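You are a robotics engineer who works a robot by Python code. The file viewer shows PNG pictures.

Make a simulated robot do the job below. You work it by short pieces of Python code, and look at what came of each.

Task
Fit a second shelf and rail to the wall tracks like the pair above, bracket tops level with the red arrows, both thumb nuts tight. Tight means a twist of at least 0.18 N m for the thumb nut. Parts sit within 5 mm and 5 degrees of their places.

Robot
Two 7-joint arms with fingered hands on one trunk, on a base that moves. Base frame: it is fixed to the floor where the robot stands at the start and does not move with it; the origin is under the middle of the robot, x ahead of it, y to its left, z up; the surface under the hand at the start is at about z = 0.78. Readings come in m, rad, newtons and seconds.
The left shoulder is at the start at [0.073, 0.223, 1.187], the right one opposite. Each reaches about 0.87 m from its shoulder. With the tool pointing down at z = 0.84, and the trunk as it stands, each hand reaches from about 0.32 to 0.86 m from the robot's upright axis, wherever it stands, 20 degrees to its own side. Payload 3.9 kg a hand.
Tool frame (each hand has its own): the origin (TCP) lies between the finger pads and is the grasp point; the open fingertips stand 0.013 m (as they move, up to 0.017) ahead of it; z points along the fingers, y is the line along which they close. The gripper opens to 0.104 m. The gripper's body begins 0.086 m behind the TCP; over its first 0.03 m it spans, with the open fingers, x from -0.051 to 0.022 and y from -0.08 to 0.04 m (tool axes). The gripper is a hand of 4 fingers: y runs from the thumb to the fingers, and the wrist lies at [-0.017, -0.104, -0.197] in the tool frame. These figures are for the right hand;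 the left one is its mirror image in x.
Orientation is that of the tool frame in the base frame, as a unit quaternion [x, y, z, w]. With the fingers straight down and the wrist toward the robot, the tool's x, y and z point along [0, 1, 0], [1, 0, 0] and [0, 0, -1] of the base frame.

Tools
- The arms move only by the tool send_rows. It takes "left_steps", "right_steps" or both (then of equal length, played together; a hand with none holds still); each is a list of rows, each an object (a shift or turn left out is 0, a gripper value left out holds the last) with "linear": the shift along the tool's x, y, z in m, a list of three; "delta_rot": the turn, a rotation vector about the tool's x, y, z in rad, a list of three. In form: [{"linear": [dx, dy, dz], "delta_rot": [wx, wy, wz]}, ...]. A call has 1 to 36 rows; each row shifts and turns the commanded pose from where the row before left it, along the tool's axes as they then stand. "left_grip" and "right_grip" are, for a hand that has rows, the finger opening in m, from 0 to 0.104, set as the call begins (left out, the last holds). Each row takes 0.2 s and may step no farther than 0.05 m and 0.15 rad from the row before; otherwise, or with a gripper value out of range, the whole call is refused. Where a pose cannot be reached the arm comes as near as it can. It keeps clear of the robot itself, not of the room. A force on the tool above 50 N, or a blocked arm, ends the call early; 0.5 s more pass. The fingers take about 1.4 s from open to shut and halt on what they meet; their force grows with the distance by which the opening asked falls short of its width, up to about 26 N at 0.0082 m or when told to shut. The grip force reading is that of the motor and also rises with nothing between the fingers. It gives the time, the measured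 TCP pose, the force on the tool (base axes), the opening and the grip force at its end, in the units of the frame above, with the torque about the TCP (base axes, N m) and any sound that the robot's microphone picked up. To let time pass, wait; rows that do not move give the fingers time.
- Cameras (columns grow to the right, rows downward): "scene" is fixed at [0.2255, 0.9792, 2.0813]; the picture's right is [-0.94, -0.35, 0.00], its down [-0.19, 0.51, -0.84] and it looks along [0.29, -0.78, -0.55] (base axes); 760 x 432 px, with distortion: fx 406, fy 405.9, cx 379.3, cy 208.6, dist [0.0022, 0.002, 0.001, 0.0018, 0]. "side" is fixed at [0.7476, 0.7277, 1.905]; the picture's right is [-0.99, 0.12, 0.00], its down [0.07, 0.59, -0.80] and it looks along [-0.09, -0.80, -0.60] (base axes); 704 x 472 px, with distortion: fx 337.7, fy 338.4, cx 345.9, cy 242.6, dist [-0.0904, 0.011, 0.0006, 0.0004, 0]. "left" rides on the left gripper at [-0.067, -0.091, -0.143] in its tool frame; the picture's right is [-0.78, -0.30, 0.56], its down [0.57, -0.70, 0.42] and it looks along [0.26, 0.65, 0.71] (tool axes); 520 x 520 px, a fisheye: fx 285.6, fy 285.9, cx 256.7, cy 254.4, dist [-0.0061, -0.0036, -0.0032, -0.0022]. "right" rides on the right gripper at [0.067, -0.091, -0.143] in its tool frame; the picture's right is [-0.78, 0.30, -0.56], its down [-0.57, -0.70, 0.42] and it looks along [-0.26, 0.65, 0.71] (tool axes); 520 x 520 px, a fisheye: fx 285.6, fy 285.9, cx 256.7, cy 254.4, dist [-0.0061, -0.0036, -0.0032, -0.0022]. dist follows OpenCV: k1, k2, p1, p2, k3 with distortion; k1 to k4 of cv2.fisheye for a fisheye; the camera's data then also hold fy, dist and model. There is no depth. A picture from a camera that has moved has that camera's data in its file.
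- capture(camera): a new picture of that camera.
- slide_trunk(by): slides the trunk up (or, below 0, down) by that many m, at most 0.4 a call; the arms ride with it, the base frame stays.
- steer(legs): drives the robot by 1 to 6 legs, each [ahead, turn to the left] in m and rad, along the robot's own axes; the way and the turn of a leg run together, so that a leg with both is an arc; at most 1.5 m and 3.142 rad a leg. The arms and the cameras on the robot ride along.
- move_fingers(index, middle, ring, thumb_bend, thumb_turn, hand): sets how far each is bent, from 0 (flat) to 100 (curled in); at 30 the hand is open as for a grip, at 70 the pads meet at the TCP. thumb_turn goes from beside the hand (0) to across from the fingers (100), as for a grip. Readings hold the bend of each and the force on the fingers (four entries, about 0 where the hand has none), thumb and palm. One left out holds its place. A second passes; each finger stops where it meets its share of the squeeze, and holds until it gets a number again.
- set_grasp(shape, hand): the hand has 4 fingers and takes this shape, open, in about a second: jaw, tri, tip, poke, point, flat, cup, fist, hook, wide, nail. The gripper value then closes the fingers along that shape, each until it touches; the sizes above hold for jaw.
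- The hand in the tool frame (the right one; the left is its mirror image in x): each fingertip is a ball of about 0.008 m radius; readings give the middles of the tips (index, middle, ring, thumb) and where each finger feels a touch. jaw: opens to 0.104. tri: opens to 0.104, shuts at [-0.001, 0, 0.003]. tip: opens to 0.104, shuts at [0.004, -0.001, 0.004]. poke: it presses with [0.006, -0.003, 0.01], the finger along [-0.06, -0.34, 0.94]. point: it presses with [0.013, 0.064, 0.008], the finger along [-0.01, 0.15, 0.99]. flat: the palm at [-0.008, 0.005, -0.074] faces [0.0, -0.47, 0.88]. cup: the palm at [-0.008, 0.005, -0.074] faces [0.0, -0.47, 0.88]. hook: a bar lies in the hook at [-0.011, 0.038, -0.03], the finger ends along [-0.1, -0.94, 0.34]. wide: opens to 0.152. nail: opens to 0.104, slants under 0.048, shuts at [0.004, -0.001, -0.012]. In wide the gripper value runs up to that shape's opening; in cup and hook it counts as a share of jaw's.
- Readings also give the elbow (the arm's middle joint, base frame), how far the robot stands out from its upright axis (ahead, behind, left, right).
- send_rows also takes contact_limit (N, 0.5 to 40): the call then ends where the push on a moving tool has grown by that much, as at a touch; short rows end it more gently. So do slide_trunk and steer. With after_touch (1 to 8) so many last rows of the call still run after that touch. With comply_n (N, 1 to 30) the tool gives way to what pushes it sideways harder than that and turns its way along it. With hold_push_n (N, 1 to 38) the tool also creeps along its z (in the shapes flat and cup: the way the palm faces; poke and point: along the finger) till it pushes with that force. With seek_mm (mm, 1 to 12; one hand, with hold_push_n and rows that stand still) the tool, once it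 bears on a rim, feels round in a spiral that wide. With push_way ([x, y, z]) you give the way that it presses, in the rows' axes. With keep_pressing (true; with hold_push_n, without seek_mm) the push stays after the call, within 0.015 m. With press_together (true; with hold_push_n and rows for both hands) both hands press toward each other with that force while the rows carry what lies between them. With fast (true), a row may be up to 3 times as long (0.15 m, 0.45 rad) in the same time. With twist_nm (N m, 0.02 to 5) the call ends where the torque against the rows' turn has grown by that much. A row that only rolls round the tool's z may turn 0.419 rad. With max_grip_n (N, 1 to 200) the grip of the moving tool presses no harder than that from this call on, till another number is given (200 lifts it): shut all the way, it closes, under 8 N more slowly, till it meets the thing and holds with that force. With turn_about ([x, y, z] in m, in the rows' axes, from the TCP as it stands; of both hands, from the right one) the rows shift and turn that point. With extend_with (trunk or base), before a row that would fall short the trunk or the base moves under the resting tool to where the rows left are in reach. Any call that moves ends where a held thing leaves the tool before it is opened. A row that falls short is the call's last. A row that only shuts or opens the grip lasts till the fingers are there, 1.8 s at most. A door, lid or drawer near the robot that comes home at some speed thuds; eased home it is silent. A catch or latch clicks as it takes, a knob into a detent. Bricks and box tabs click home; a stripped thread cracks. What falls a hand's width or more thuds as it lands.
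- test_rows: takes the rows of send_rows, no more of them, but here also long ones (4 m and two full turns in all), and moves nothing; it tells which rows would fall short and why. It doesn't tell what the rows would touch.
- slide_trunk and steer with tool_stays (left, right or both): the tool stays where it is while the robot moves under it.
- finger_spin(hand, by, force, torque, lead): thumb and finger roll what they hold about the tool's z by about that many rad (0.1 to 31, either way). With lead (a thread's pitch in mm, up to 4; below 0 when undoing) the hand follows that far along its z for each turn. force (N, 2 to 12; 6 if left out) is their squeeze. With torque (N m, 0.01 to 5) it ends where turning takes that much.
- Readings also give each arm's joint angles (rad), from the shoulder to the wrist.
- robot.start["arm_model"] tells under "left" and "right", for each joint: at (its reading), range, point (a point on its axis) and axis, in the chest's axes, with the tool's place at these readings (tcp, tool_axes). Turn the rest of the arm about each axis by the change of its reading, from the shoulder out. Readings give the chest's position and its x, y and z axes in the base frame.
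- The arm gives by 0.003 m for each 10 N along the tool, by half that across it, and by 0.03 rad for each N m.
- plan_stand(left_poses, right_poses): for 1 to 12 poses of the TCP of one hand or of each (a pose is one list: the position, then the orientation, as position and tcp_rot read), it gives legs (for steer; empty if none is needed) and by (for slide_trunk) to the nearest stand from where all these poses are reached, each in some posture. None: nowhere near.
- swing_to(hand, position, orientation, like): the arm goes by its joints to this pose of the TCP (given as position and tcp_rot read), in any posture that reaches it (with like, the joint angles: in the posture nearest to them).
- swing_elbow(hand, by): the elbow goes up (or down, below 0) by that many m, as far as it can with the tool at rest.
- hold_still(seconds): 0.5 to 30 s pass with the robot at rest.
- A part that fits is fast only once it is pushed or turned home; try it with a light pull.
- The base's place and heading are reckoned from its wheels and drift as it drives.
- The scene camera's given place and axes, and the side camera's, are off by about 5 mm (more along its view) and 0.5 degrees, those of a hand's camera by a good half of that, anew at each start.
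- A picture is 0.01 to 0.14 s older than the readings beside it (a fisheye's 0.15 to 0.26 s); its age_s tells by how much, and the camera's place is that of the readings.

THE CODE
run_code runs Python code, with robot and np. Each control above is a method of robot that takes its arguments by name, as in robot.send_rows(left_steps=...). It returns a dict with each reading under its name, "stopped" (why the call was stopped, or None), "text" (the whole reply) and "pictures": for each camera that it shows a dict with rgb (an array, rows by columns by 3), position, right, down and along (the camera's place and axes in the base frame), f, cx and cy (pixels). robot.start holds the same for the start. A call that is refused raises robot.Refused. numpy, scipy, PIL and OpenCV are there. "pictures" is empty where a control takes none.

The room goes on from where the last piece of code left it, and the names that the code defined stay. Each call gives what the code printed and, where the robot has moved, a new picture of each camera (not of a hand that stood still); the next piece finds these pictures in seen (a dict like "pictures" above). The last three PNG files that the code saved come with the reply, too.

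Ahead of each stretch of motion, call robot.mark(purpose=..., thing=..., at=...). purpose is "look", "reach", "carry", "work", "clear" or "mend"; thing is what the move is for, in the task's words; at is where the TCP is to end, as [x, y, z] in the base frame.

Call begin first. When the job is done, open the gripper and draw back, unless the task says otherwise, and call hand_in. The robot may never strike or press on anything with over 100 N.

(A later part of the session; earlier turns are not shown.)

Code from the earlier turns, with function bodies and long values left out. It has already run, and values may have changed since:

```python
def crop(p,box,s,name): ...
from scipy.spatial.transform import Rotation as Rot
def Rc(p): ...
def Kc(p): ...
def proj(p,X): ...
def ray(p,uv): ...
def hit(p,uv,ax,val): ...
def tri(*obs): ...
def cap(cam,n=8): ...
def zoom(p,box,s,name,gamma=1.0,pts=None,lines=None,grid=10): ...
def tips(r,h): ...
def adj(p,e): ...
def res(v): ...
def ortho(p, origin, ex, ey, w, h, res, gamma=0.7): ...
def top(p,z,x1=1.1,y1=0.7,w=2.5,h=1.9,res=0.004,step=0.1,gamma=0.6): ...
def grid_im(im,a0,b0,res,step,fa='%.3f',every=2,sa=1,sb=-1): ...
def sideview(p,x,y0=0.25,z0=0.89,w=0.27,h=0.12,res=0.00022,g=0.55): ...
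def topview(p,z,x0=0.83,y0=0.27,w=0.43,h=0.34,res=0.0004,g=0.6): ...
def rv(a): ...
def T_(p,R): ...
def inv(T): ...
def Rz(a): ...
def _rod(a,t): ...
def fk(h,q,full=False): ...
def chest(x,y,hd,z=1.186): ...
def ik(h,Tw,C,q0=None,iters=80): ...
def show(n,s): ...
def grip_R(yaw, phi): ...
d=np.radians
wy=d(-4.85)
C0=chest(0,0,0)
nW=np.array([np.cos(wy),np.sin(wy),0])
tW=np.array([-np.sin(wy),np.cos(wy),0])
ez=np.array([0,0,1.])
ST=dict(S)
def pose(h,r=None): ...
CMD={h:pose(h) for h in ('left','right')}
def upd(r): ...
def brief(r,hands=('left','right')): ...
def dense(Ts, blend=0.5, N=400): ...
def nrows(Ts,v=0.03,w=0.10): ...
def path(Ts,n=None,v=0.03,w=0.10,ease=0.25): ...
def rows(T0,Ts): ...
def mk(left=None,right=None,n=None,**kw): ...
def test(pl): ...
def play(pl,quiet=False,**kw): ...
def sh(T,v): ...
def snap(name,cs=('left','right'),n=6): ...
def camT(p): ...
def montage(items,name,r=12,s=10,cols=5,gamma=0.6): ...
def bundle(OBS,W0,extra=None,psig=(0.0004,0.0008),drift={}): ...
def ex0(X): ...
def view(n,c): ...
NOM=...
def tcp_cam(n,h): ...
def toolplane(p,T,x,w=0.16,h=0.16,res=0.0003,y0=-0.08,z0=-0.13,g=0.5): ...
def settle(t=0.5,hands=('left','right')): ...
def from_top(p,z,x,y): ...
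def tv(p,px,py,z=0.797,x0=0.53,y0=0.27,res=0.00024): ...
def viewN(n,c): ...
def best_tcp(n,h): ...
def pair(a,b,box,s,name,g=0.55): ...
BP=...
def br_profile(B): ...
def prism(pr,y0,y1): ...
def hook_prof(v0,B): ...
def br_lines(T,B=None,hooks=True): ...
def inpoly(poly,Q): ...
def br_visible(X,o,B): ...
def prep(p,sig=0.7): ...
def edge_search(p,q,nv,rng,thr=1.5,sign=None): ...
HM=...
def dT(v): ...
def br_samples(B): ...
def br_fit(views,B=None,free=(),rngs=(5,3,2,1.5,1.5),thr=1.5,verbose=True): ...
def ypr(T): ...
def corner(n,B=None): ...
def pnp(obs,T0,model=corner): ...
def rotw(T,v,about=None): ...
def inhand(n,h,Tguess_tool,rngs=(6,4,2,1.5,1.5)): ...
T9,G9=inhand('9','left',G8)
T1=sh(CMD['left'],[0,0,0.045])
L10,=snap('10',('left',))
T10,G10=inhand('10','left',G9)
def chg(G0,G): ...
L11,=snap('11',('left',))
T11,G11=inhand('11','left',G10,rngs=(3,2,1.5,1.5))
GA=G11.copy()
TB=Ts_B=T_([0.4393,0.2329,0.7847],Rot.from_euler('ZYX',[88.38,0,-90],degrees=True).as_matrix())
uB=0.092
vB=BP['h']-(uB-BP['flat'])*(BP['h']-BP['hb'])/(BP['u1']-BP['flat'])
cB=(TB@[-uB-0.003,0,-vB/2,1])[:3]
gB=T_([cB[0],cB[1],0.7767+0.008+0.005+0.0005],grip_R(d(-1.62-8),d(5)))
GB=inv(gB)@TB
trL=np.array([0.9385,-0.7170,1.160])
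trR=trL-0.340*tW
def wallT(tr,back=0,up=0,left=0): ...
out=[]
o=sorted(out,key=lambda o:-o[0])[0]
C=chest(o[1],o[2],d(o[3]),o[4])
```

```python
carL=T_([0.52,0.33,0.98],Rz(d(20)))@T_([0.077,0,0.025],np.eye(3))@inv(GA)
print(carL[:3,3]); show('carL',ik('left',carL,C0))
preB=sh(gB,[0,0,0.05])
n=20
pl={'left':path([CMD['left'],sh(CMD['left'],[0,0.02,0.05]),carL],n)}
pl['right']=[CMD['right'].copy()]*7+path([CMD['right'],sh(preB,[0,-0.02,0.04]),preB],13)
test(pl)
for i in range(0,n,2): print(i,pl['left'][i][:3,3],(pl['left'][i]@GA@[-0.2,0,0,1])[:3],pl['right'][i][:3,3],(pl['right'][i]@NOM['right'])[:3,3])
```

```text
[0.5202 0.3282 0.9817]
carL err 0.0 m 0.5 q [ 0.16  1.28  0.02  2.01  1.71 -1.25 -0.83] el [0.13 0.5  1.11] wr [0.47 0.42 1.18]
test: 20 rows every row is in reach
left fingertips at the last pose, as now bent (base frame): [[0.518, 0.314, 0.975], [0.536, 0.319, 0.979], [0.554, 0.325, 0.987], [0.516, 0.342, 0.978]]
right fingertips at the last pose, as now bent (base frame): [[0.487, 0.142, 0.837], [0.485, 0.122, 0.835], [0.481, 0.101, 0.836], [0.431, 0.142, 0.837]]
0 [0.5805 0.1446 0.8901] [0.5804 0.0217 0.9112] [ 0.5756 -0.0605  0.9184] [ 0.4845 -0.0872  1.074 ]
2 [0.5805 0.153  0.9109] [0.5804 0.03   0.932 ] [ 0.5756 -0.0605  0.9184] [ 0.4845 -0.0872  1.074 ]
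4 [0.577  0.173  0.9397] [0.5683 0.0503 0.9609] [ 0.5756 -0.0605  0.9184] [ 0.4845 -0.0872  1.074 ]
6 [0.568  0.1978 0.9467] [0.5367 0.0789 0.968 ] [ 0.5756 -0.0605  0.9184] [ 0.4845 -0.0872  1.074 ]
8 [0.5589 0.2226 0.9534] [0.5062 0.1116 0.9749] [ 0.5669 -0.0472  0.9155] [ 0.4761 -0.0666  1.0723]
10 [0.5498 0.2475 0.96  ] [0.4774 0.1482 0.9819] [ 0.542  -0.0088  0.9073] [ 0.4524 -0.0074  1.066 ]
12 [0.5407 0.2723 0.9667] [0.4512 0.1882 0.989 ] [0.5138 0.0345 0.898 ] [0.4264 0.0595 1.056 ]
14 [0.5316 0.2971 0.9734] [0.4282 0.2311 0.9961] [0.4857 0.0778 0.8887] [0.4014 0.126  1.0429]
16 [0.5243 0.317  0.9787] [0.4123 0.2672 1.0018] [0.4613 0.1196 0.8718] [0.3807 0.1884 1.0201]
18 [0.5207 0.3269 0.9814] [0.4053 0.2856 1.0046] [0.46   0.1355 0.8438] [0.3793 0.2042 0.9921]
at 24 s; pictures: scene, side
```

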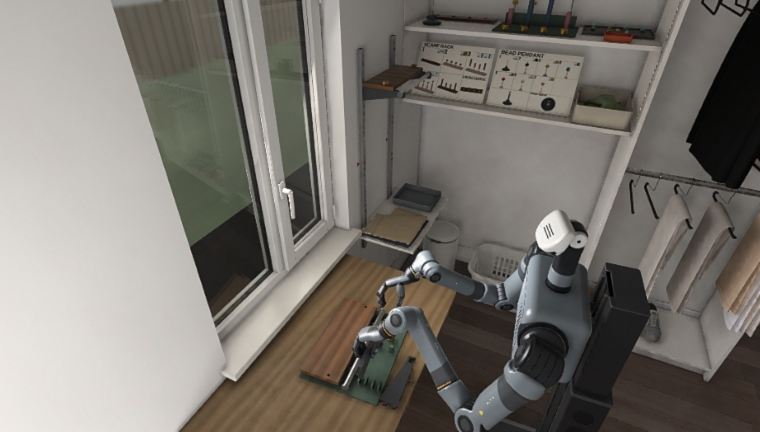

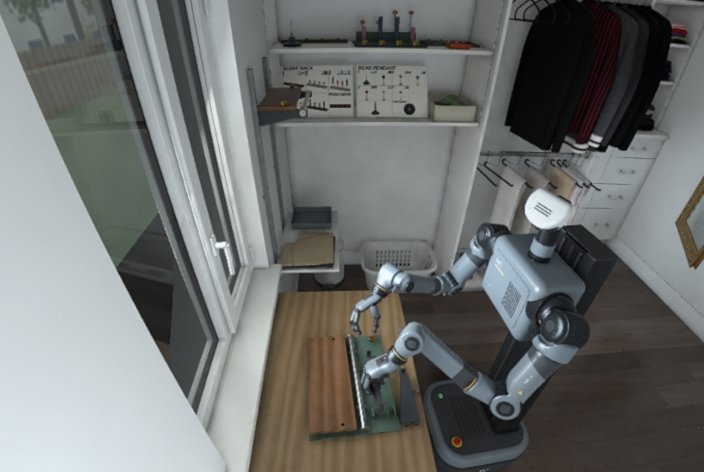

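```python
carL=T_([0.53,0.37,0.98],Rz(d(15)))@T_([0.077,0,0.025],np.eye(3))@inv(GA)
n=22
pl={'left':path([CMD['left'],sh(CMD['left'],[0,0.02,0.05]),carL],19)+[carL]*3}
pl['right']=[CMD['right'].copy()]*9+path([CMD['right'],sh(preB,[0,-0.02,0.04]),preB],13)
robot.mark(purpose='mend',thing='fallen bracket',at=preB[:3,3].tolist())
r=play(pl,right_grip=0.057)
r=settle(0.5)
L12,R12=snap('12')
T12,G12=inhand('12','left',GA); chg(GA,G12)
Ts,_=br_fit([dict(p=R12,T=TB,gid='a',mask=[HM['right']])],rngs=(6,4,2,1.5,1.5)); print(Ts['a'][:3,3],ypr(Ts['a']))
print(best_tcp('12','right')[:3,3],CMD['right'][:3,3],ST['right_fingertips'])
tp=tips(ST,'right'); tp2=tp-[0,0,0.05]
zoom(R12,(100,180,400,480),3.6,'a.png',0.55,lines=br_lines(Ts['a']),pts=np.r_[tp,tp2],grid=20)
zoom(L12,(200,0,520,320),3.4,'b.png',0.55,lines=br_lines(TB),pts=np.r_[tp,tp2],grid=20)
```

```text
t 29.3 stopped: None | base [0.0017, 0.0016, 0.001] chest [-0.0002, 0.0004, 1.1866]
left [0.5309, 0.3692, 0.9817] dev [ 0.9  1.  -0. ] [ 0.  -0.2  0.2] F [0.5, -1.2, -1.0] M [0.0, -0.01, -0.01] open 0.0102 grip 11.8 ff [8.0, 2.1, 1.8, 0.0, 11.9, 0.1] q [ 0.28  0.83  0.24  1.85  1.44 -1.73 -1.02]
right [0.4588, 0.1357, 0.8427] dev [-1.2 -1.6  2.5] [ 0.1  0.  -0. ] F [0.7, -0.1, -0.2] M [-0.02, 0.02, -0.01] open 0.0556 grip 0.0 ff [0.0, 0.0, 0.0, 0.1, 0.0, 0.0] q [ 0.62  0.09 -1.21  1.72 -0.04 -1.7   1.56]
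   left_touch : [[-0.008, 0.0071, 0.0029], [0.012, 0.007, 0.0036], [0.0312, 0.0072, 0.0007], [0.0003, -0.0084, 0.0033]]
   left joints allow a turn about the tool's z of : [2.443, -2.618]
   right joints allow a turn about the tool's z of : [0.524, -4.538]
settled t 29.8 {'left': ([-0.33, 0.03, -1.45], [-0.01, -0.01, 0.0], 0.0102, [8.1, 2.1, 1.8, 0.1, 12.0, 0.0]), 'right': ([0.03, -0.23, 0.07], [-0.01, 0.0, -0.01], 0.0556, [0.0, 0.0, 0.0, 0.0, 0.1, 0.0])}
fit n [193] med 0.31 sd [0.06 0.11 0.15 0.14 0.11 0.08]
in hand change [-0.3  0.3  0.4] [ 0.17 -0.36 -0.17]
fit n [156] med 0.18 sd [0.12 0.31 0.13 0.28 0.09 0.23]
[0.4397 0.2338 0.7849] [ 88.38   0.26 -90.26]
[0.4592 0.1365 0.8412] [0.46   0.1373 0.8402] [[0.0108, 0.0362, 0.0045], [-0.0106, 0.0363, 0.0044], [-0.0326, 0.0374, 0.0005], [0.0, -0.0368, 0.0031]]
at 30 s; pictures: scene, right, left, side, a.png, b.png
```

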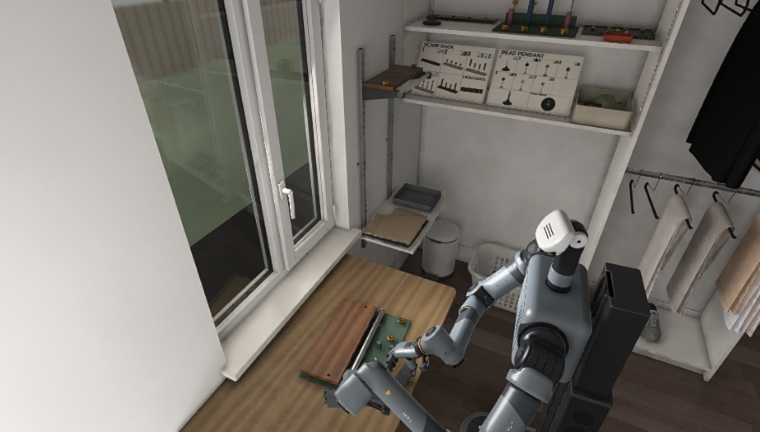

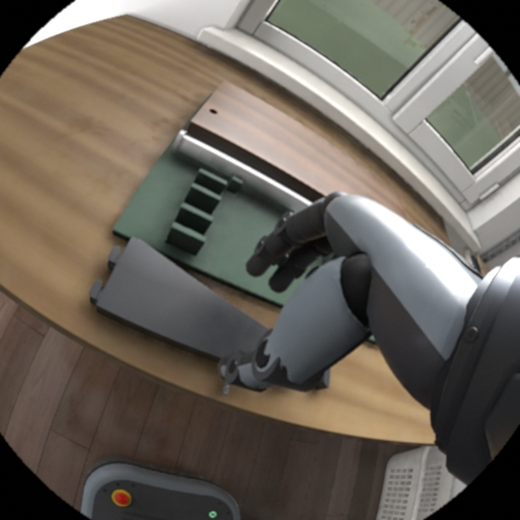

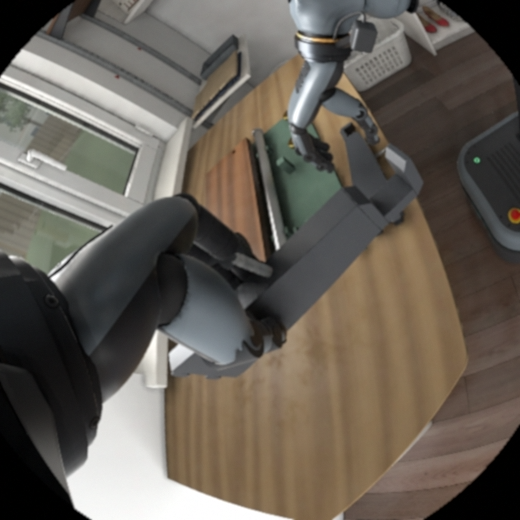

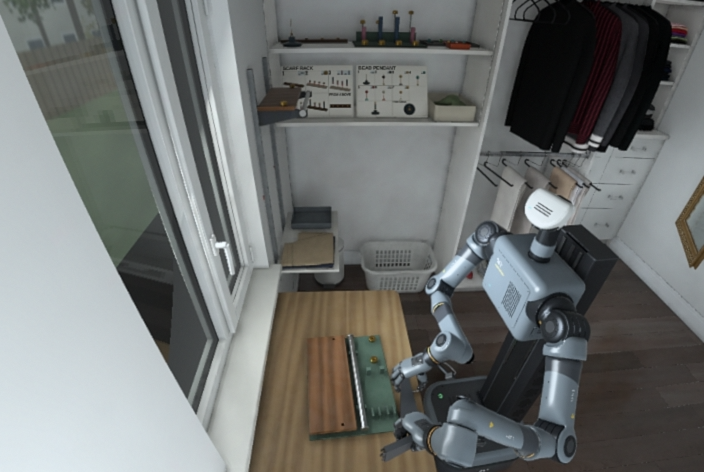

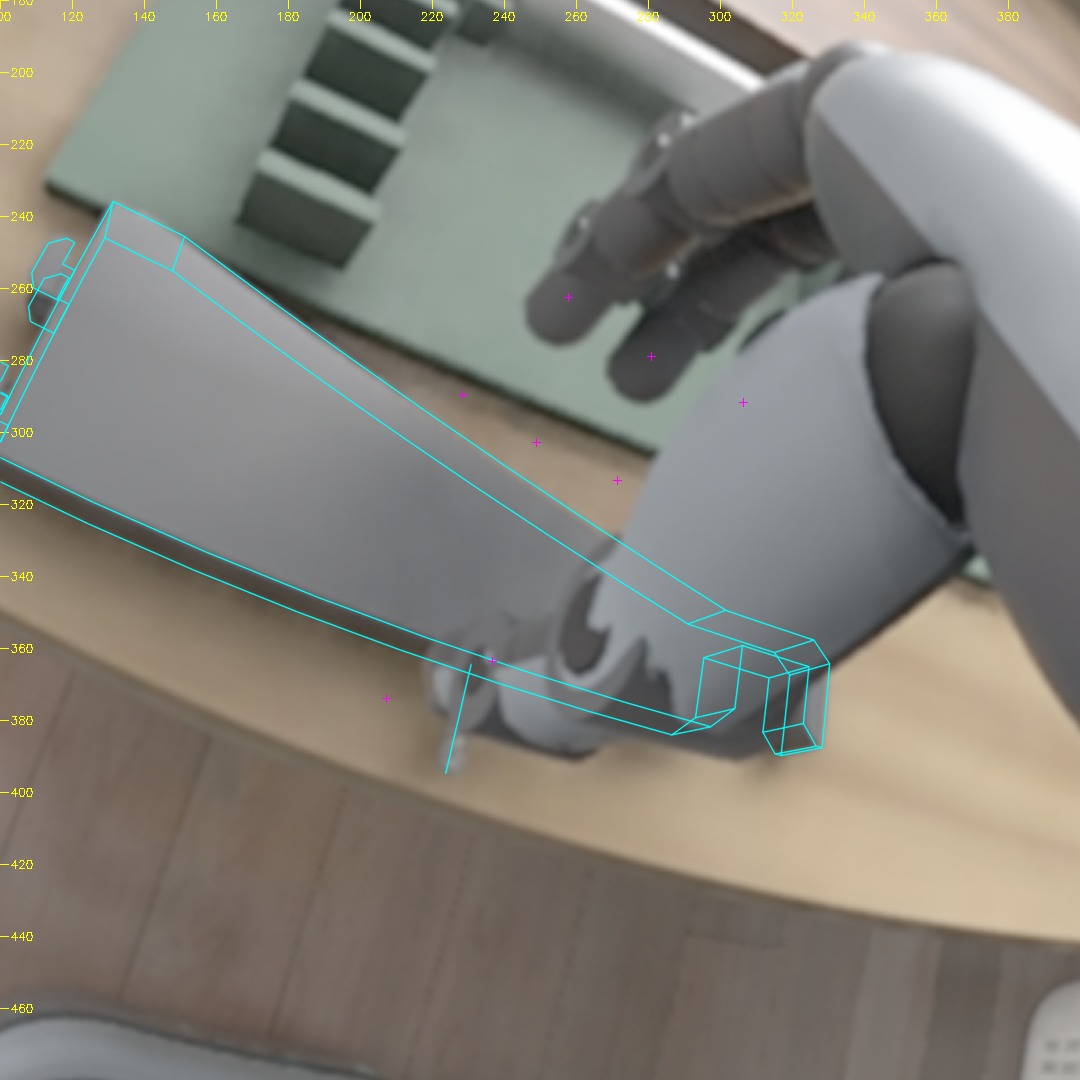

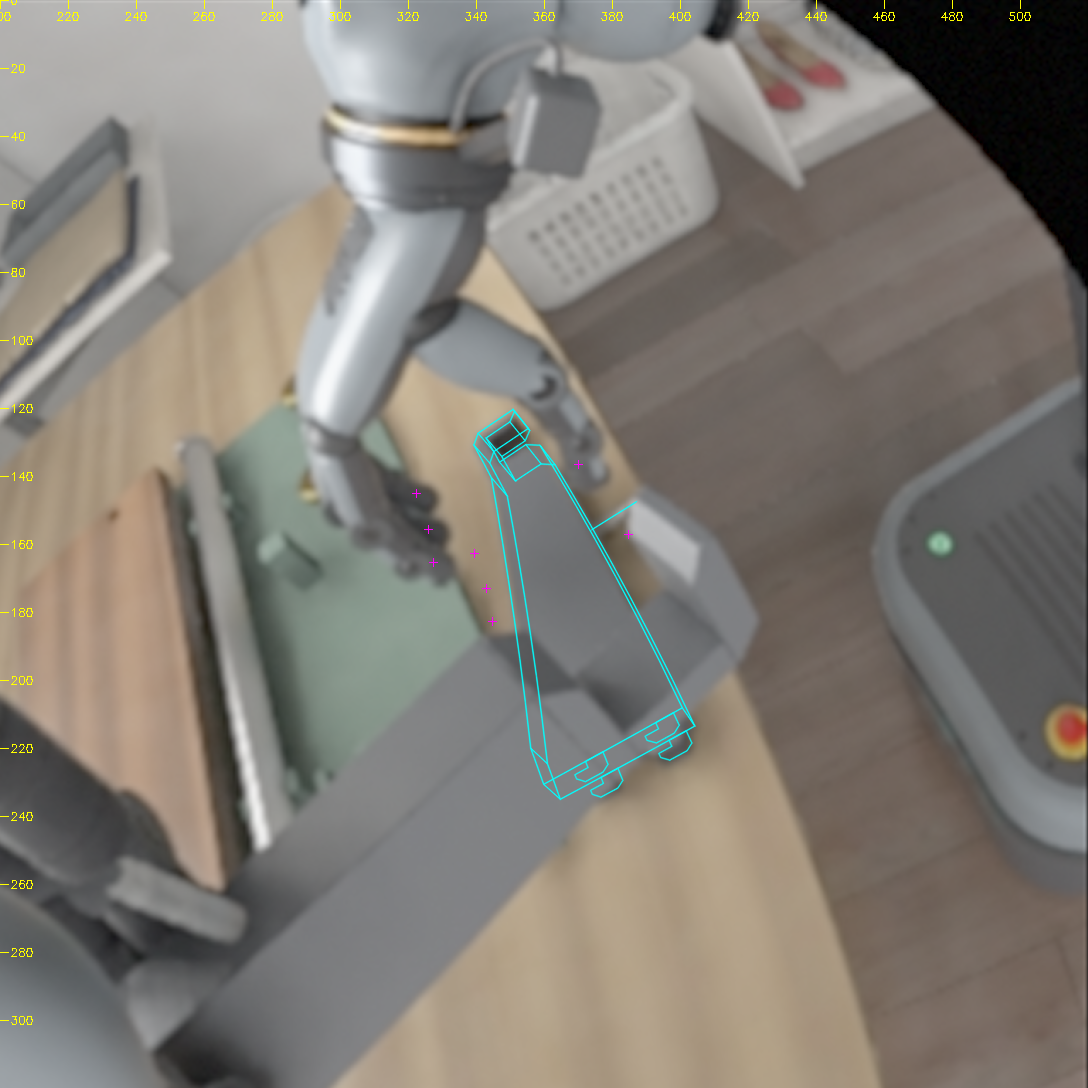

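```python
gB2=sh(gB,[-0.0015,0.0005,-0.003])
robot.mark(purpose='mend',thing='fallen bracket',at=gB2[:3,3].tolist())
r=play(mk(right=gB2,n=9,ease=0),contact_limit=3)
print(r['right_fingertips']); print(tips(r,'right'))
R13,=snap('13',('right',))
print(best_tcp('13','right')[:3,3])
zoom(R13,(100,180,400,480),3.6,'a.png',0.55,grid=20)
```

```text
t 32.5 stopped: stopped in row 9 (right hand): the force on the tool changed by as much as was asked; the commanded pose now lies on the row's line, as far along as the tool got | base [0.0017, 0.0016, 0.001] chest [-0.0003, 0.0006, 1.1865]
right [0.4593, 0.1382, 0.7939] dev [0.8 0.4 6.7] [ 0.   0.1 -0. ] F [-0.4, 1.1, 0.8] M [-0.05, -0.05, 0.04] open 0.0568 grip 0.1 ff [0.0, 1.1, 0.1, 0.0, 0.1, 0.1] q [ 0.58  0.09 -1.25  1.62 -0.08 -1.59  1.6 ]
   left_touch : [[-0.0083, 0.0066, 0.0039], [0.011, 0.0069, 0.0051], [0.0303, 0.0072, -0.0002], [0.0001, -0.0092, 0.0024]]
   right_touch : [None, [-0.0161, 0.0364, 0.0131], None, None]
   right joints allow a turn about the tool's z of : [0.524, -3.84]
   stopped in row 9 (right hand) : the force on the tool changed by as much as was asked; the commanded pose now lies on the row's line, as far along as the tool got
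[[0.0108, 0.0362, 0.0045], [-0.0106, 0.0369, 0.0042], [-0.0326, 0.0374, 0.0005], [0.0, -0.0368, 0.0031]]
[[0.4969 0.1432 0.7904]
 [0.494  0.122  0.7888]
 [0.4908 0.1    0.7905]
 [0.4231 0.1446 0.7908]]
[0.459  0.1373 0.7936]
at 33 s; pictures: scene, right, side, a.png
```

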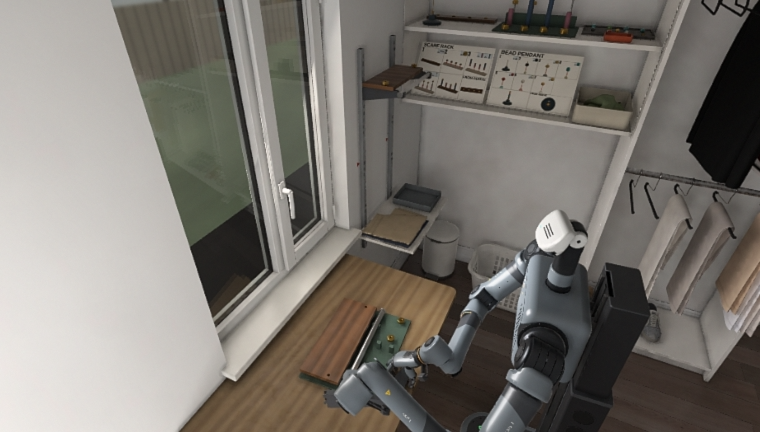

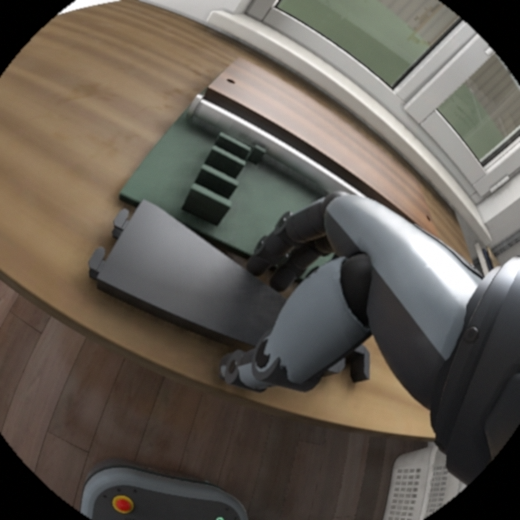

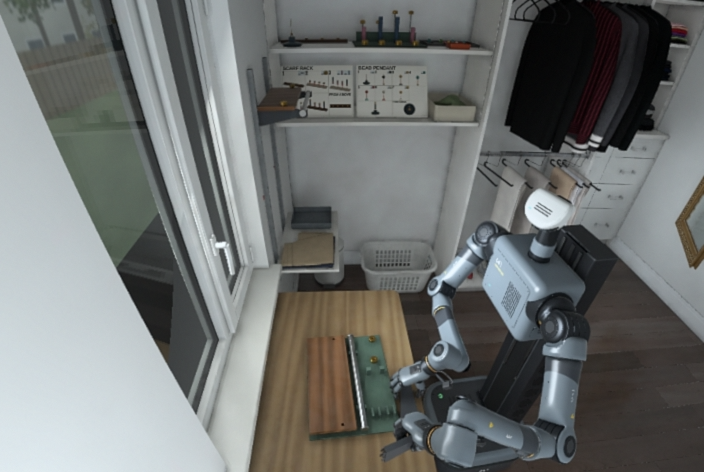

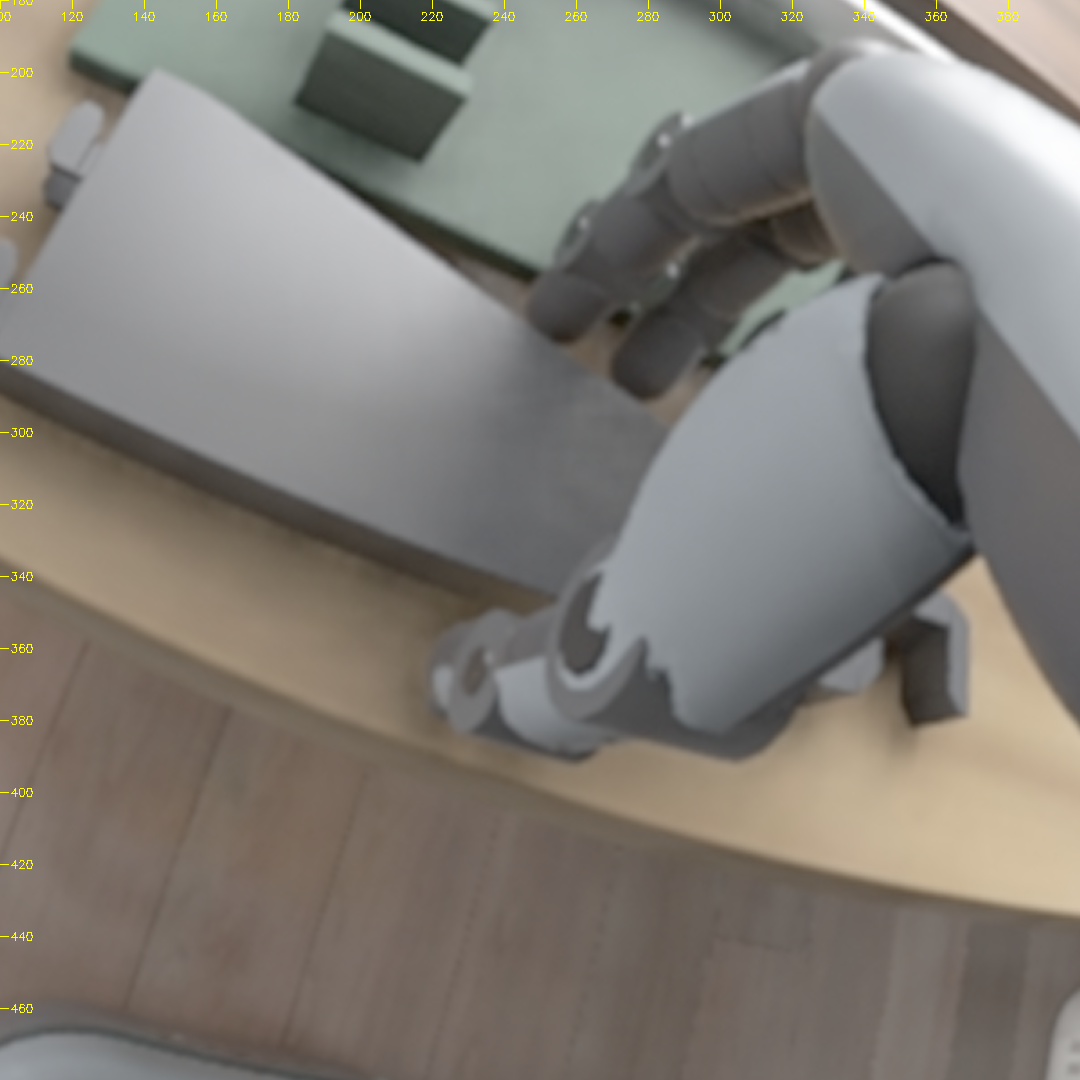

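```python
CMD['right']=best_tcp('13','right')
mt=(CMD['right']@[-0.011,0.036,0.012,1])[:3]
T1=sh(rotw(CMD['right'],CMD['right'][:3,0]*d(-1.5),mt),[0,0,-0.0003])
print('thumb dz',((T1-CMD['right'])@[0,-0.036,0.003,1])[:3])
robot.mark(purpose='mend',thing='fallen bracket',at=T1[:3,3].tolist())
r=play({'right':[T1]*5},right_grip=0.0,max_grip_n=12)
print(r['right_fingertips'])
```

```text
thumb dz [-0.0002  0.0002 -0.0022]
t 34.0 stopped: None | base [0.0017, 0.0016, 0.001] chest [-0.0004, 0.0006, 1.1866]
right [0.4564, 0.1372, 0.7939] dev [-2.3 -0.2  1.5] [ 0.1 -0.3 -0.2] F [0.3, -0.3, 2.4] M [0.01, -0.04, 0.0] open 0.04 grip 11.6 ff [5.6, 4.5, 2.0, 0.1, 11.5, 0.0] q [ 0.58  0.09 -1.27  1.61 -0.1  -1.59  1.61]
   left_mean force : [0.13, 0.03, -1.36]
   left_touch : [[-0.0081, 0.0073, 0.0034], [0.0104, 0.0068, 0.0041], [0.0313, 0.0071, 0.0003], [-0.0007, -0.0096, 0.0032]]
   right_mean force : [-0.31, 0.02, 1.81]
   right_touch : [[0.0097, 0.0231, 0.004], [-0.0121, 0.0217, 0.0056], [-0.0305, 0.019, 0.0001], [-0.0002, -0.0239, 0.004]]
   right joints allow a turn about the tool's z of : [0.524, -1.745]
[[0.0094, 0.0279, 0.004], [-0.0112, 0.0267, 0.0035], [-0.0323, 0.025, -0.0002], [-0.0003, -0.0301, 0.0034]]
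at 34 s; pictures: scene, right, side
```

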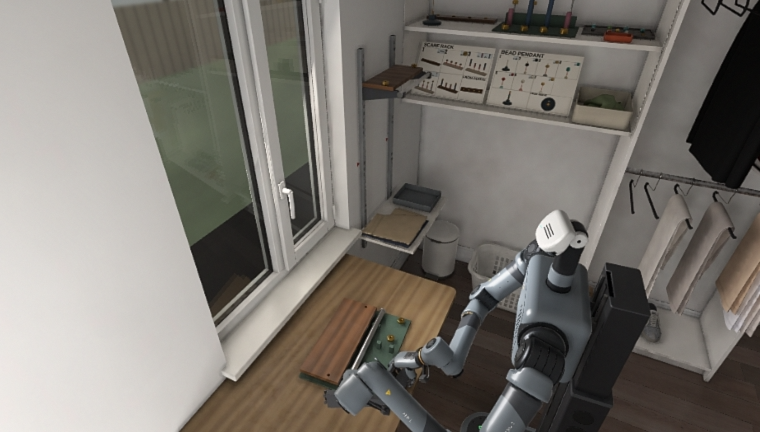

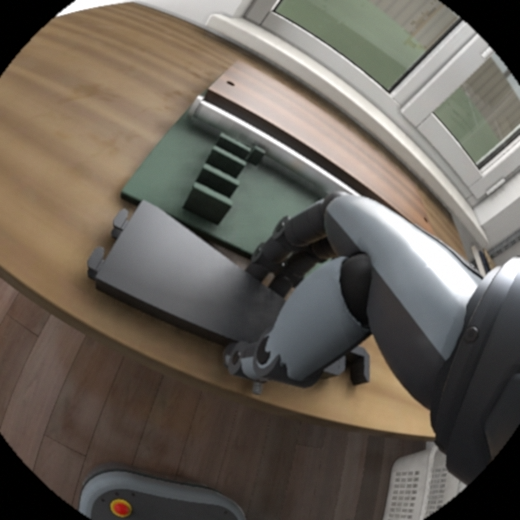

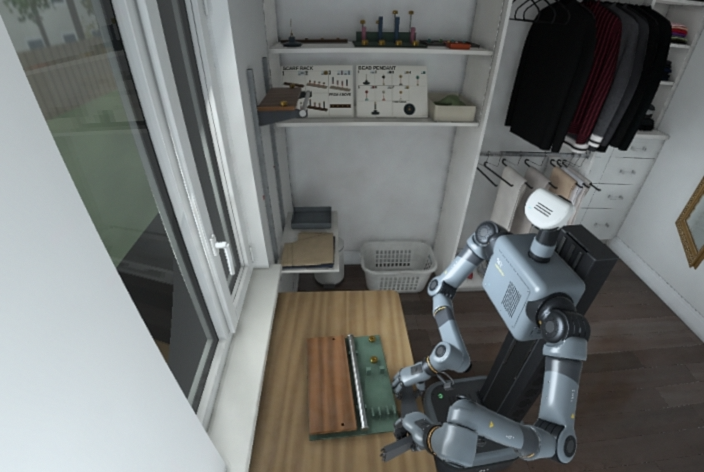

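```python
R14,=snap('14',('right',))
T14,G14=inhand('14','right',inv(tcp_cam('14','right'))@TB); print(T14[:3,3],ypr(T14))
T1=sh(CMD['right'],[0,0,0.012])
robot.mark(purpose='mend',thing='fallen bracket',at=T1[:3,3].tolist())
r=play({'right':path([CMD['right'],T1],3,ease=0)+[T1]*3})
R15,=snap('15',('right',))
T15,G15=inhand('15','right',G14); print(T15[:3,3],ypr(T15)); chg(G14,G15)
print('contacts in bracket frame',[np.round((inv(G15)@np.r_[t,1])[:3]*1e3,1) for t in r['right_touch'] if t])
zoom(R15,(70,170,400,420),3.4,'a.png',0.55,lines=br_lines(T15),grid=20)
zoom(R15,(75,190,155,300),10,'b.png',0.55,grid=10)
```

```text
fit n [172] med 0.24 sd [0.14 0.22 0.11 0.2  0.08 0.16]
[0.4387 0.2352 0.7843] [ 87.73   0.65 -90.52]
t 35.4 stopped: None | base [0.0017, 0.0016, 0.001] chest [-0.0001, 0.0007, 1.1866]
right [0.4584, 0.1374, 0.8061] dev [-0.3 -0.   1.7] [ 0.2 -0.4 -0.2] F [0.5, -0.2, -1.8] M [-0.02, 0.03, 0.03] open 0.0382 grip 12.3 ff [5.4, 3.7, 2.1, 0.0, 11.0, 0.0] q [ 0.58  0.09 -1.25  1.65 -0.1  -1.62  1.6 ]
   left_mean force : [0.06, -0.03, -1.55]
   left_touch : [[-0.008, 0.0065, 0.0053], [0.0112, 0.0067, 0.0039], [0.029, 0.0063, 0.0002], [0.0002, -0.0096, 0.0028]]
   right_mean force : [-0.19, 0.17, -1.43]
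   right_touch : [[0.0094, 0.0219, 0.0041], [-0.0111, 0.0212, 0.0044], [-0.0315, 0.0191, 0.0], [0.0008, -0.0241, 0.0032]]
   right joints allow a turn about the tool's z of : [0.524, -4.538]
fit n [177] med 0.25 sd [0.12 0.22 0.12 0.23 0.09 0.18]
[0.4378 0.2323 0.7931] [ 87.61   2.41 -89.84]
in hand change [0.1 0.7 0.5] [1.69 0.14 0.58]
contacts in bracket frame [array([-89.9,  -4.8, -48.4]), array([-110. ,   -2. ,  -45.2]), array([-130.3,   -3.7,  -40.5]), array([-92.8,  -3.8,  -1.7])]
at 35 s; pictures: scene, right, side, a.png, b.png
```

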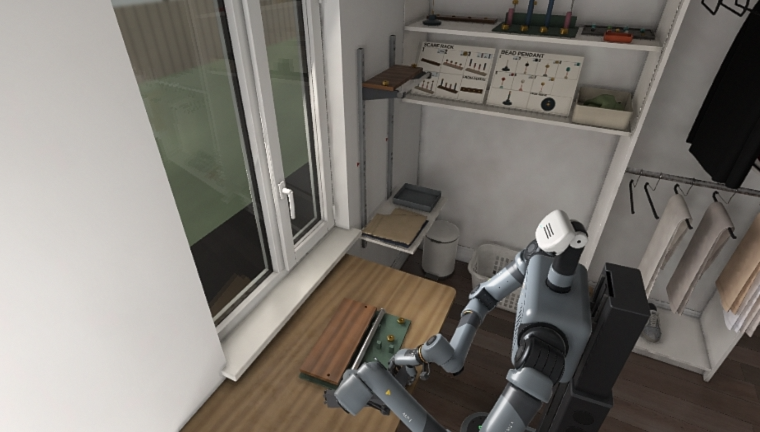

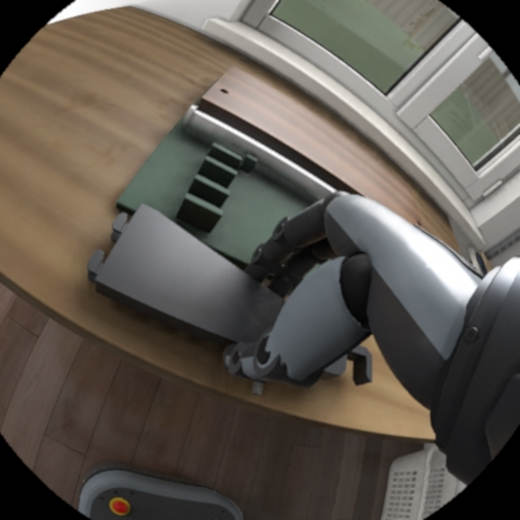

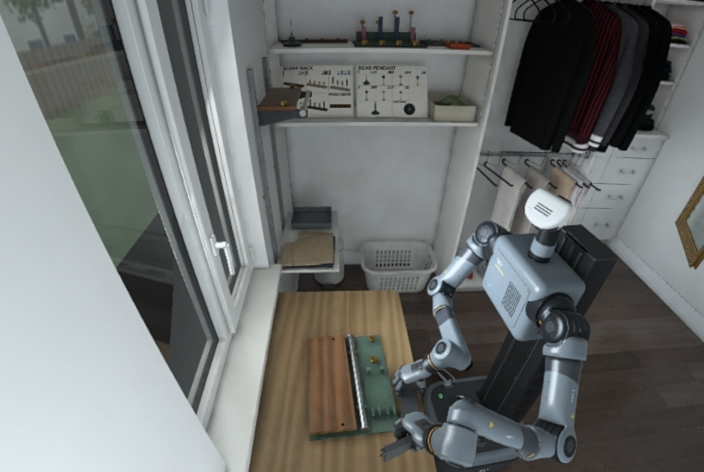

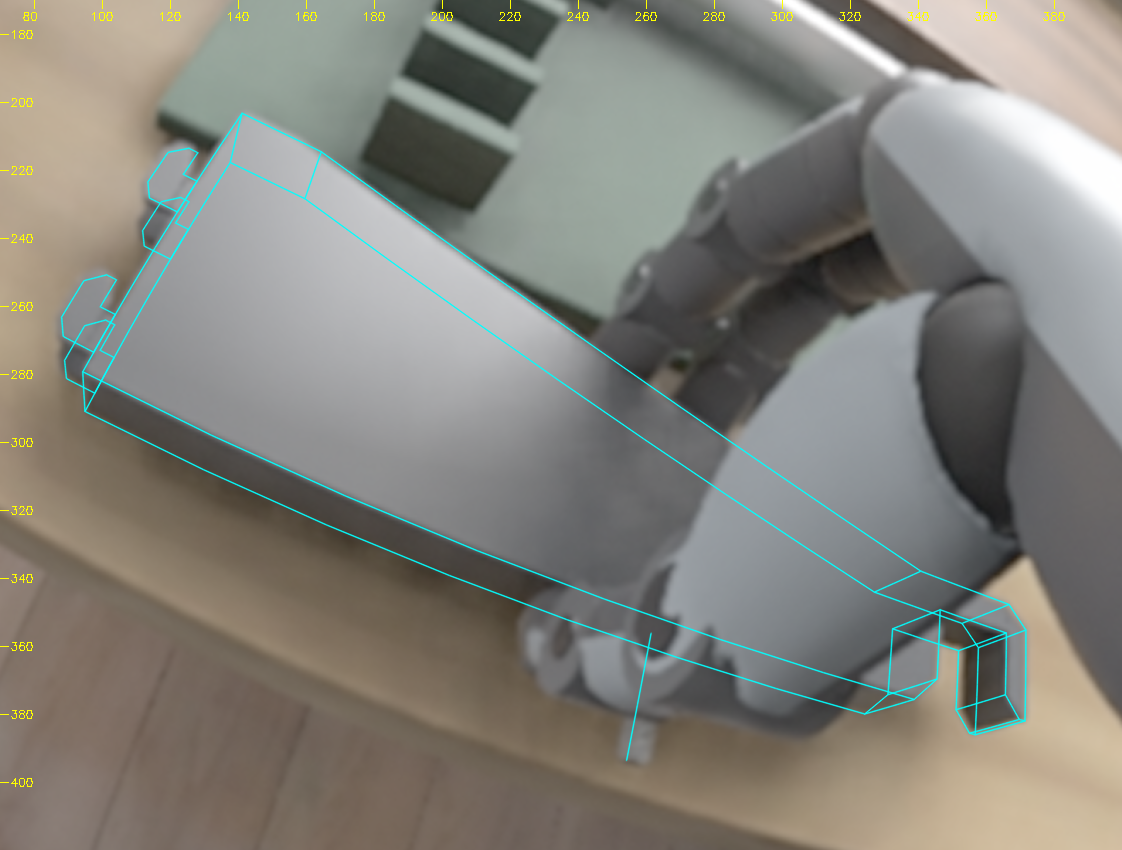

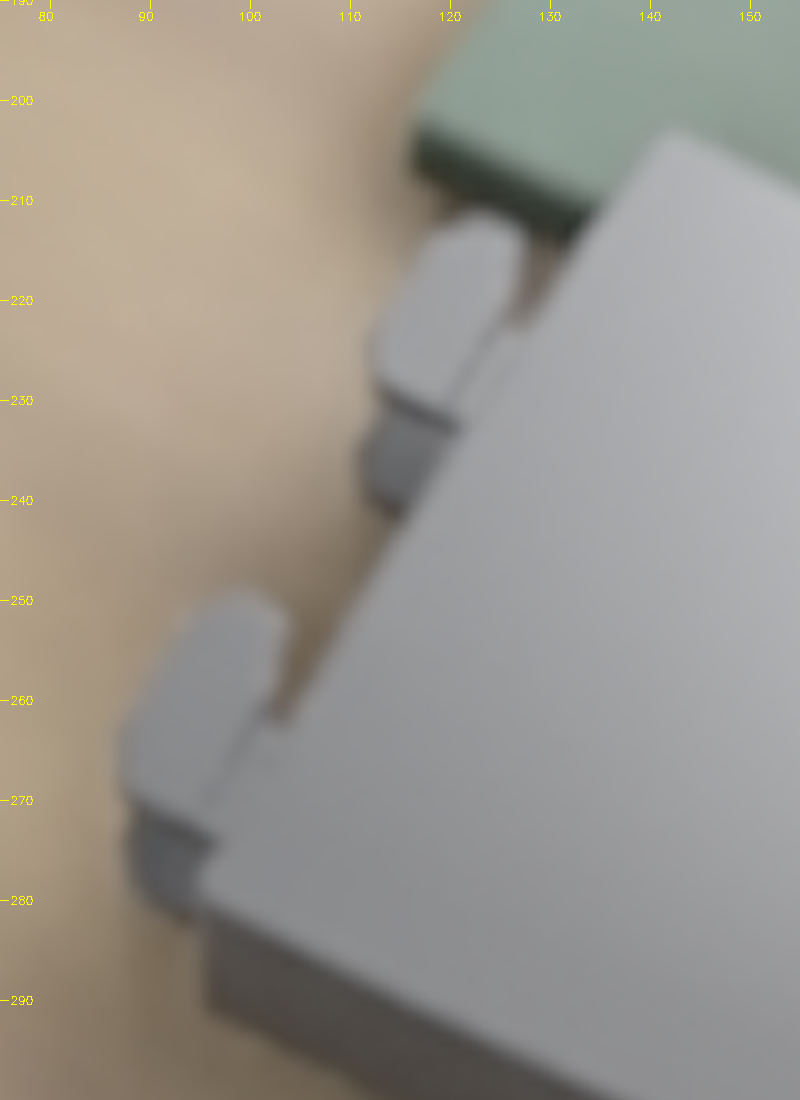

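```python
GB=G15.copy()
robot.mark(purpose='carry',thing='brackets',at=sh(CMD['right'],[0,0,0.21])[:3,3].tolist())
z0=ST['chest position'][2]
r=upd(robot.slide_trunk(by=0.21))
for h in CMD: CMD[h][2,3]+=0.21
brief(r)
def brpose(G,tcp,psi):
    T=T_([0,0,0],Rz(psi))@inv(G); T[:3,3]=tcp; return T
cR=brpose(GB,[0.43,-0.12,0.975],d(-30)); cL=brpose(GA,[0.49,0.10,1.15],d(10))
C1=chest(0,0,0,1.396)
show('R',ik('right',cR,C1)); show('L',ik('left',cL,C1))
n=30
pl={'right':path([CMD['right'],cR],n),'left':[CMD['left'].copy()]*12+path([CMD['left'],cL],n-12)}
test(pl)
for i in range(0,n,3): print(i,'Ltip',(pl['left'][i]@GA@[-0.2,0,-0.03,1])[:3],'R',pl['right'][i][:3,3],'Rcam',(pl['right'][i]@NOM['right'])[:3,3],'hook',(pl['right'][i]@GB)[:3,3])
```

```text
t 38.6 stopped: None | base [0.0017, 0.0016, 0.001] chest [0.0, 0.0008, 1.3937]
left [0.5315, 0.3692, 1.1911] dev [ 1.5  1.  -0.6] [ 0.  -0.2  0.2] F [-0.2, -1.1, -0.8] M [-0.02, -0.03, -0.01] open 0.0098 grip 12.3 ff [7.1, 2.1, 1.9, 0.0, 11.0, 0.1] q [ 0.29  0.84  0.24  1.85  1.45 -1.73 -1.02]
right [0.4576, 0.1375, 1.0142] dev [-1.1  0.1 -0.2] [ 0.2 -0.4 -0.2] F [-0.7, -0.2, -1.3] M [-0.03, 0.01, 0.0] open 0.0384 grip 11.9 ff [5.3, 4.5, 1.7, 0.0, 11.3, 0.1] q [ 0.59  0.1  -1.25  1.65 -0.09 -1.63  1.6 ]
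   left_touch : [[-0.0076, 0.0072, 0.0053], [0.0116, 0.0071, 0.0031], [0.0299, 0.0065, -0.0002], [0.0001, -0.0088, 0.0035]]
   right_touch : [[0.0105, 0.0221, 0.0037], [-0.0111, 0.0207, 0.0037], [-0.0311, 0.0194, -0.0002], [0.0014, -0.0238, 0.0035]]
R err 0.0 m 0.39 q [-0.46  0.15 -0.17  2.12  0.85 -1.15  2.24] el [-0.04 -0.26  1.13] wr [ 0.31 -0.27  1.09]
L err 0.0 m 0.25 q [ 0.48  0.99 -0.54  2.26  1.25 -1.19 -0.43] el [0.21 0.44 1.26] wr [0.45 0.2  1.35]
test: 30 rows every row is in reach
left fingertips at the last pose, as now bent (base frame): [[0.485, 0.087, 1.144], [0.503, 0.089, 1.149], [0.522, 0.092, 1.157], [0.488, 0.115, 1.147]]
right fingertips at the last pose, as now bent (base frame): [[0.435, -0.122, 0.949], [0.42, -0.11, 0.953], [0.401, -0.1, 0.957], [0.434, -0.12, 1.007]]
0 Ltip [0.4112 0.3382 1.185 ] R [0.4587 0.1367 1.0142] Rcam [0.3752 0.2056 1.1608] hook [0.4382 0.2345 1.0039]
3 Ltip [0.4112 0.3382 1.185 ] R [0.4574 0.1252 1.0125] Rcam [0.3842 0.1888 1.1668] hook [0.4436 0.2247 1.0099]
6 Ltip [0.4112 0.3382 1.185 ] R [0.4546 0.1001 1.0086] Rcam [0.4034 0.1477 1.177 ] hook [0.4566 0.1996 1.0223]
9 Ltip [0.4112 0.3382 1.185 ] R [0.4507 0.0658 1.0034] Rcam [0.4263 0.0836 1.1831] hook [0.4757 0.1574 1.0363]
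12 Ltip [0.4108 0.336  1.1847] R [0.4469 0.0316 0.9982] Rcam [0.443  0.0131 1.1794] hook [0.494  0.1068 1.0451]
15 Ltip [0.4056 0.3044 1.1795] R [ 0.4431 -0.0027  0.9929] Rcam [ 0.4513 -0.0602  1.1657] hook [0.5095 0.0495 1.0473]
18 Ltip [0.3962 0.2473 1.1703] R [ 0.4393 -0.037   0.9877] Rcam [ 0.45   -0.1321  1.1428] hook [ 0.52   -0.0121  1.0421]
21 Ltip [0.3869 0.1903 1.1611] R [ 0.4354 -0.0713  0.9825] Rcam [ 0.4388 -0.1988  1.1126] hook [ 0.5241 -0.0753  1.0294]
24 Ltip [0.3776 0.1332 1.1518] R [ 0.4321 -0.101   0.9779] Rcam [ 0.4217 -0.25    1.0824] hook [ 0.5219 -0.1291  1.0131]
27 Ltip [0.3704 0.0889 1.1446] R [ 0.4303 -0.117   0.9755] Rcam [ 0.41   -0.2742  1.0653] hook [ 0.5184 -0.1569  1.0025]
at 39 s; pictures: scene, right, left, side
```

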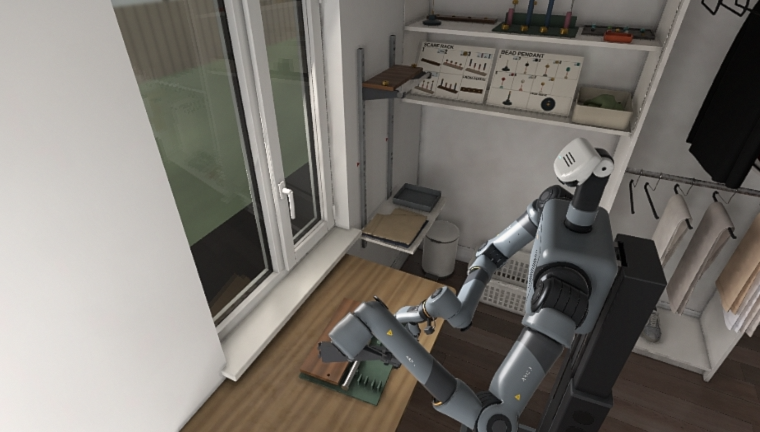

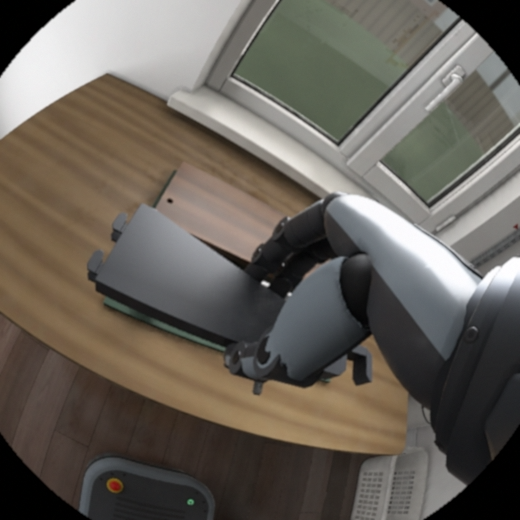

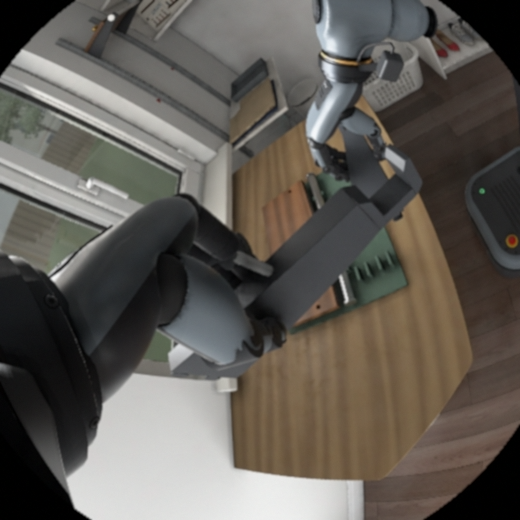

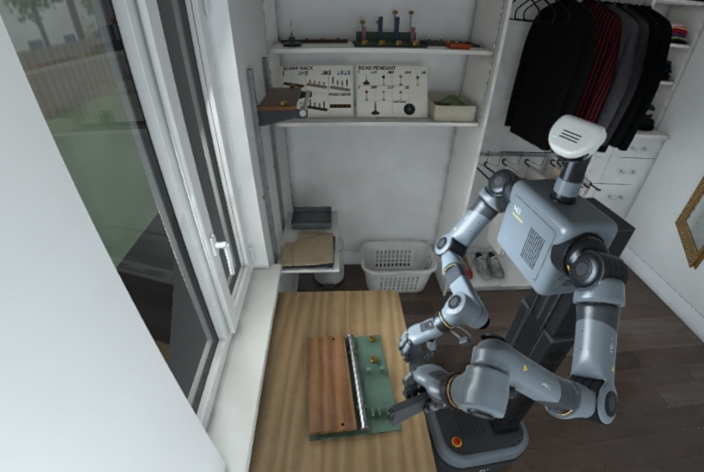

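```python
Rb,=snap('16',('right',),3)
print('base rim',[hit(Rb,uv,2,0.2) for uv in [(78,500),(215,505),(150,464)]],[hit(Rb,uv,2,0.0) for uv in [(78,500),(215,505),(150,464)]])
robot.mark(purpose='carry',thing='brackets',at=cR[:3,3].tolist())
r=play(pl)
L17,R17=snap('17')
T,G=inhand('17','left',GA); chg(GA,G)
T,G=inhand('17','right',GB); chg(GB,G); print(ypr(T))
print('contacts in bracket frame',[np.round((inv(G)@np.r_[t,1])[:3]*1e3,1) for t in r['right_touch'] if t], r['stands out'])
```

```text
base rim [array([0.0321, 0.2142, 0.2   ]), array([ 0.1306, -0.2277,  0.2   ]), array([0.242 , 0.0147, 0.2   ])] [array([-0.0395,  0.2157, -0.    ]), array([ 0.0795, -0.3181,  0.    ]), array([ 0.2142, -0.0253,  0.    ])]
t 45.0 stopped: None | base [0.0017, 0.0016, 0.001] chest [0.0001, 0.0002, 1.3955]
right [0.4295, -0.121, 0.9751] dev [-0.5 -1.   0.1] [-0.1 -0.2 -0.1] F [0.5, 0.0, -0.9] M [0.03, 0.04, -0.04] open 0.0386 grip 11.8 ff [6.4, 4.6, 1.5, 0.0, 10.8, 0.0] q [-0.45  0.24 -0.2   2.13  0.88 -1.09  2.28]
left [0.4913, 0.1011, 1.151] dev [1.3 1.1 1. ] [-0.2 -0.1  0.2] F [-0.2, 0.4, -1.4] M [-0.03, -0.01, 0.02] open 0.0087 grip 12.4 ff [7.8, 1.4, 1.7, 0.0, 10.9, 0.1] q [ 0.33  0.6  -0.32  2.23  1.06 -1.53 -0.57]
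   left_touch : [[-0.0076, 0.0065, 0.0045], [0.011, 0.0069, 0.0035], [0.0305, 0.0072, 0.0002], [-0.0003, -0.0094, 0.0035]]
   right_touch : [[0.0102, 0.0233, 0.0044], [-0.0111, 0.0205, 0.0045], [-0.0315, 0.0186, 0.0002], [0.0008, -0.0242, 0.0026]]
   left joints allow a turn about the tool's z of : [3.142, -2.269]
   right joints allow a turn about the tool's z of : [1.92, -6.283]
fit n [198] med 0.34 sd [0.06 0.13 0.16 0.15 0.1  0.08]
in hand change [-0.4  0.  -0.5] [ 0.87 -1.08 -0.12]
fit n [186] med 0.23 sd [0.14 0.18 0.11 0.19 0.09 0.18]
in hand change [ 0.6  0.5 -0.6] [-0.14  0.49  1.36]
[-29.96   0.4    1.31]
contacts in bracket frame [array([-89.6,  -5.7, -49.2]), array([-110.2,   -2.9,  -44.1]), array([-130.6,   -4.5,  -39.7]), array([-93.6,  -4.3,  -0.9])] [0.536, 0.235, 0.446, 0.338]
at 45 s; pictures: scene, right, left, side
```

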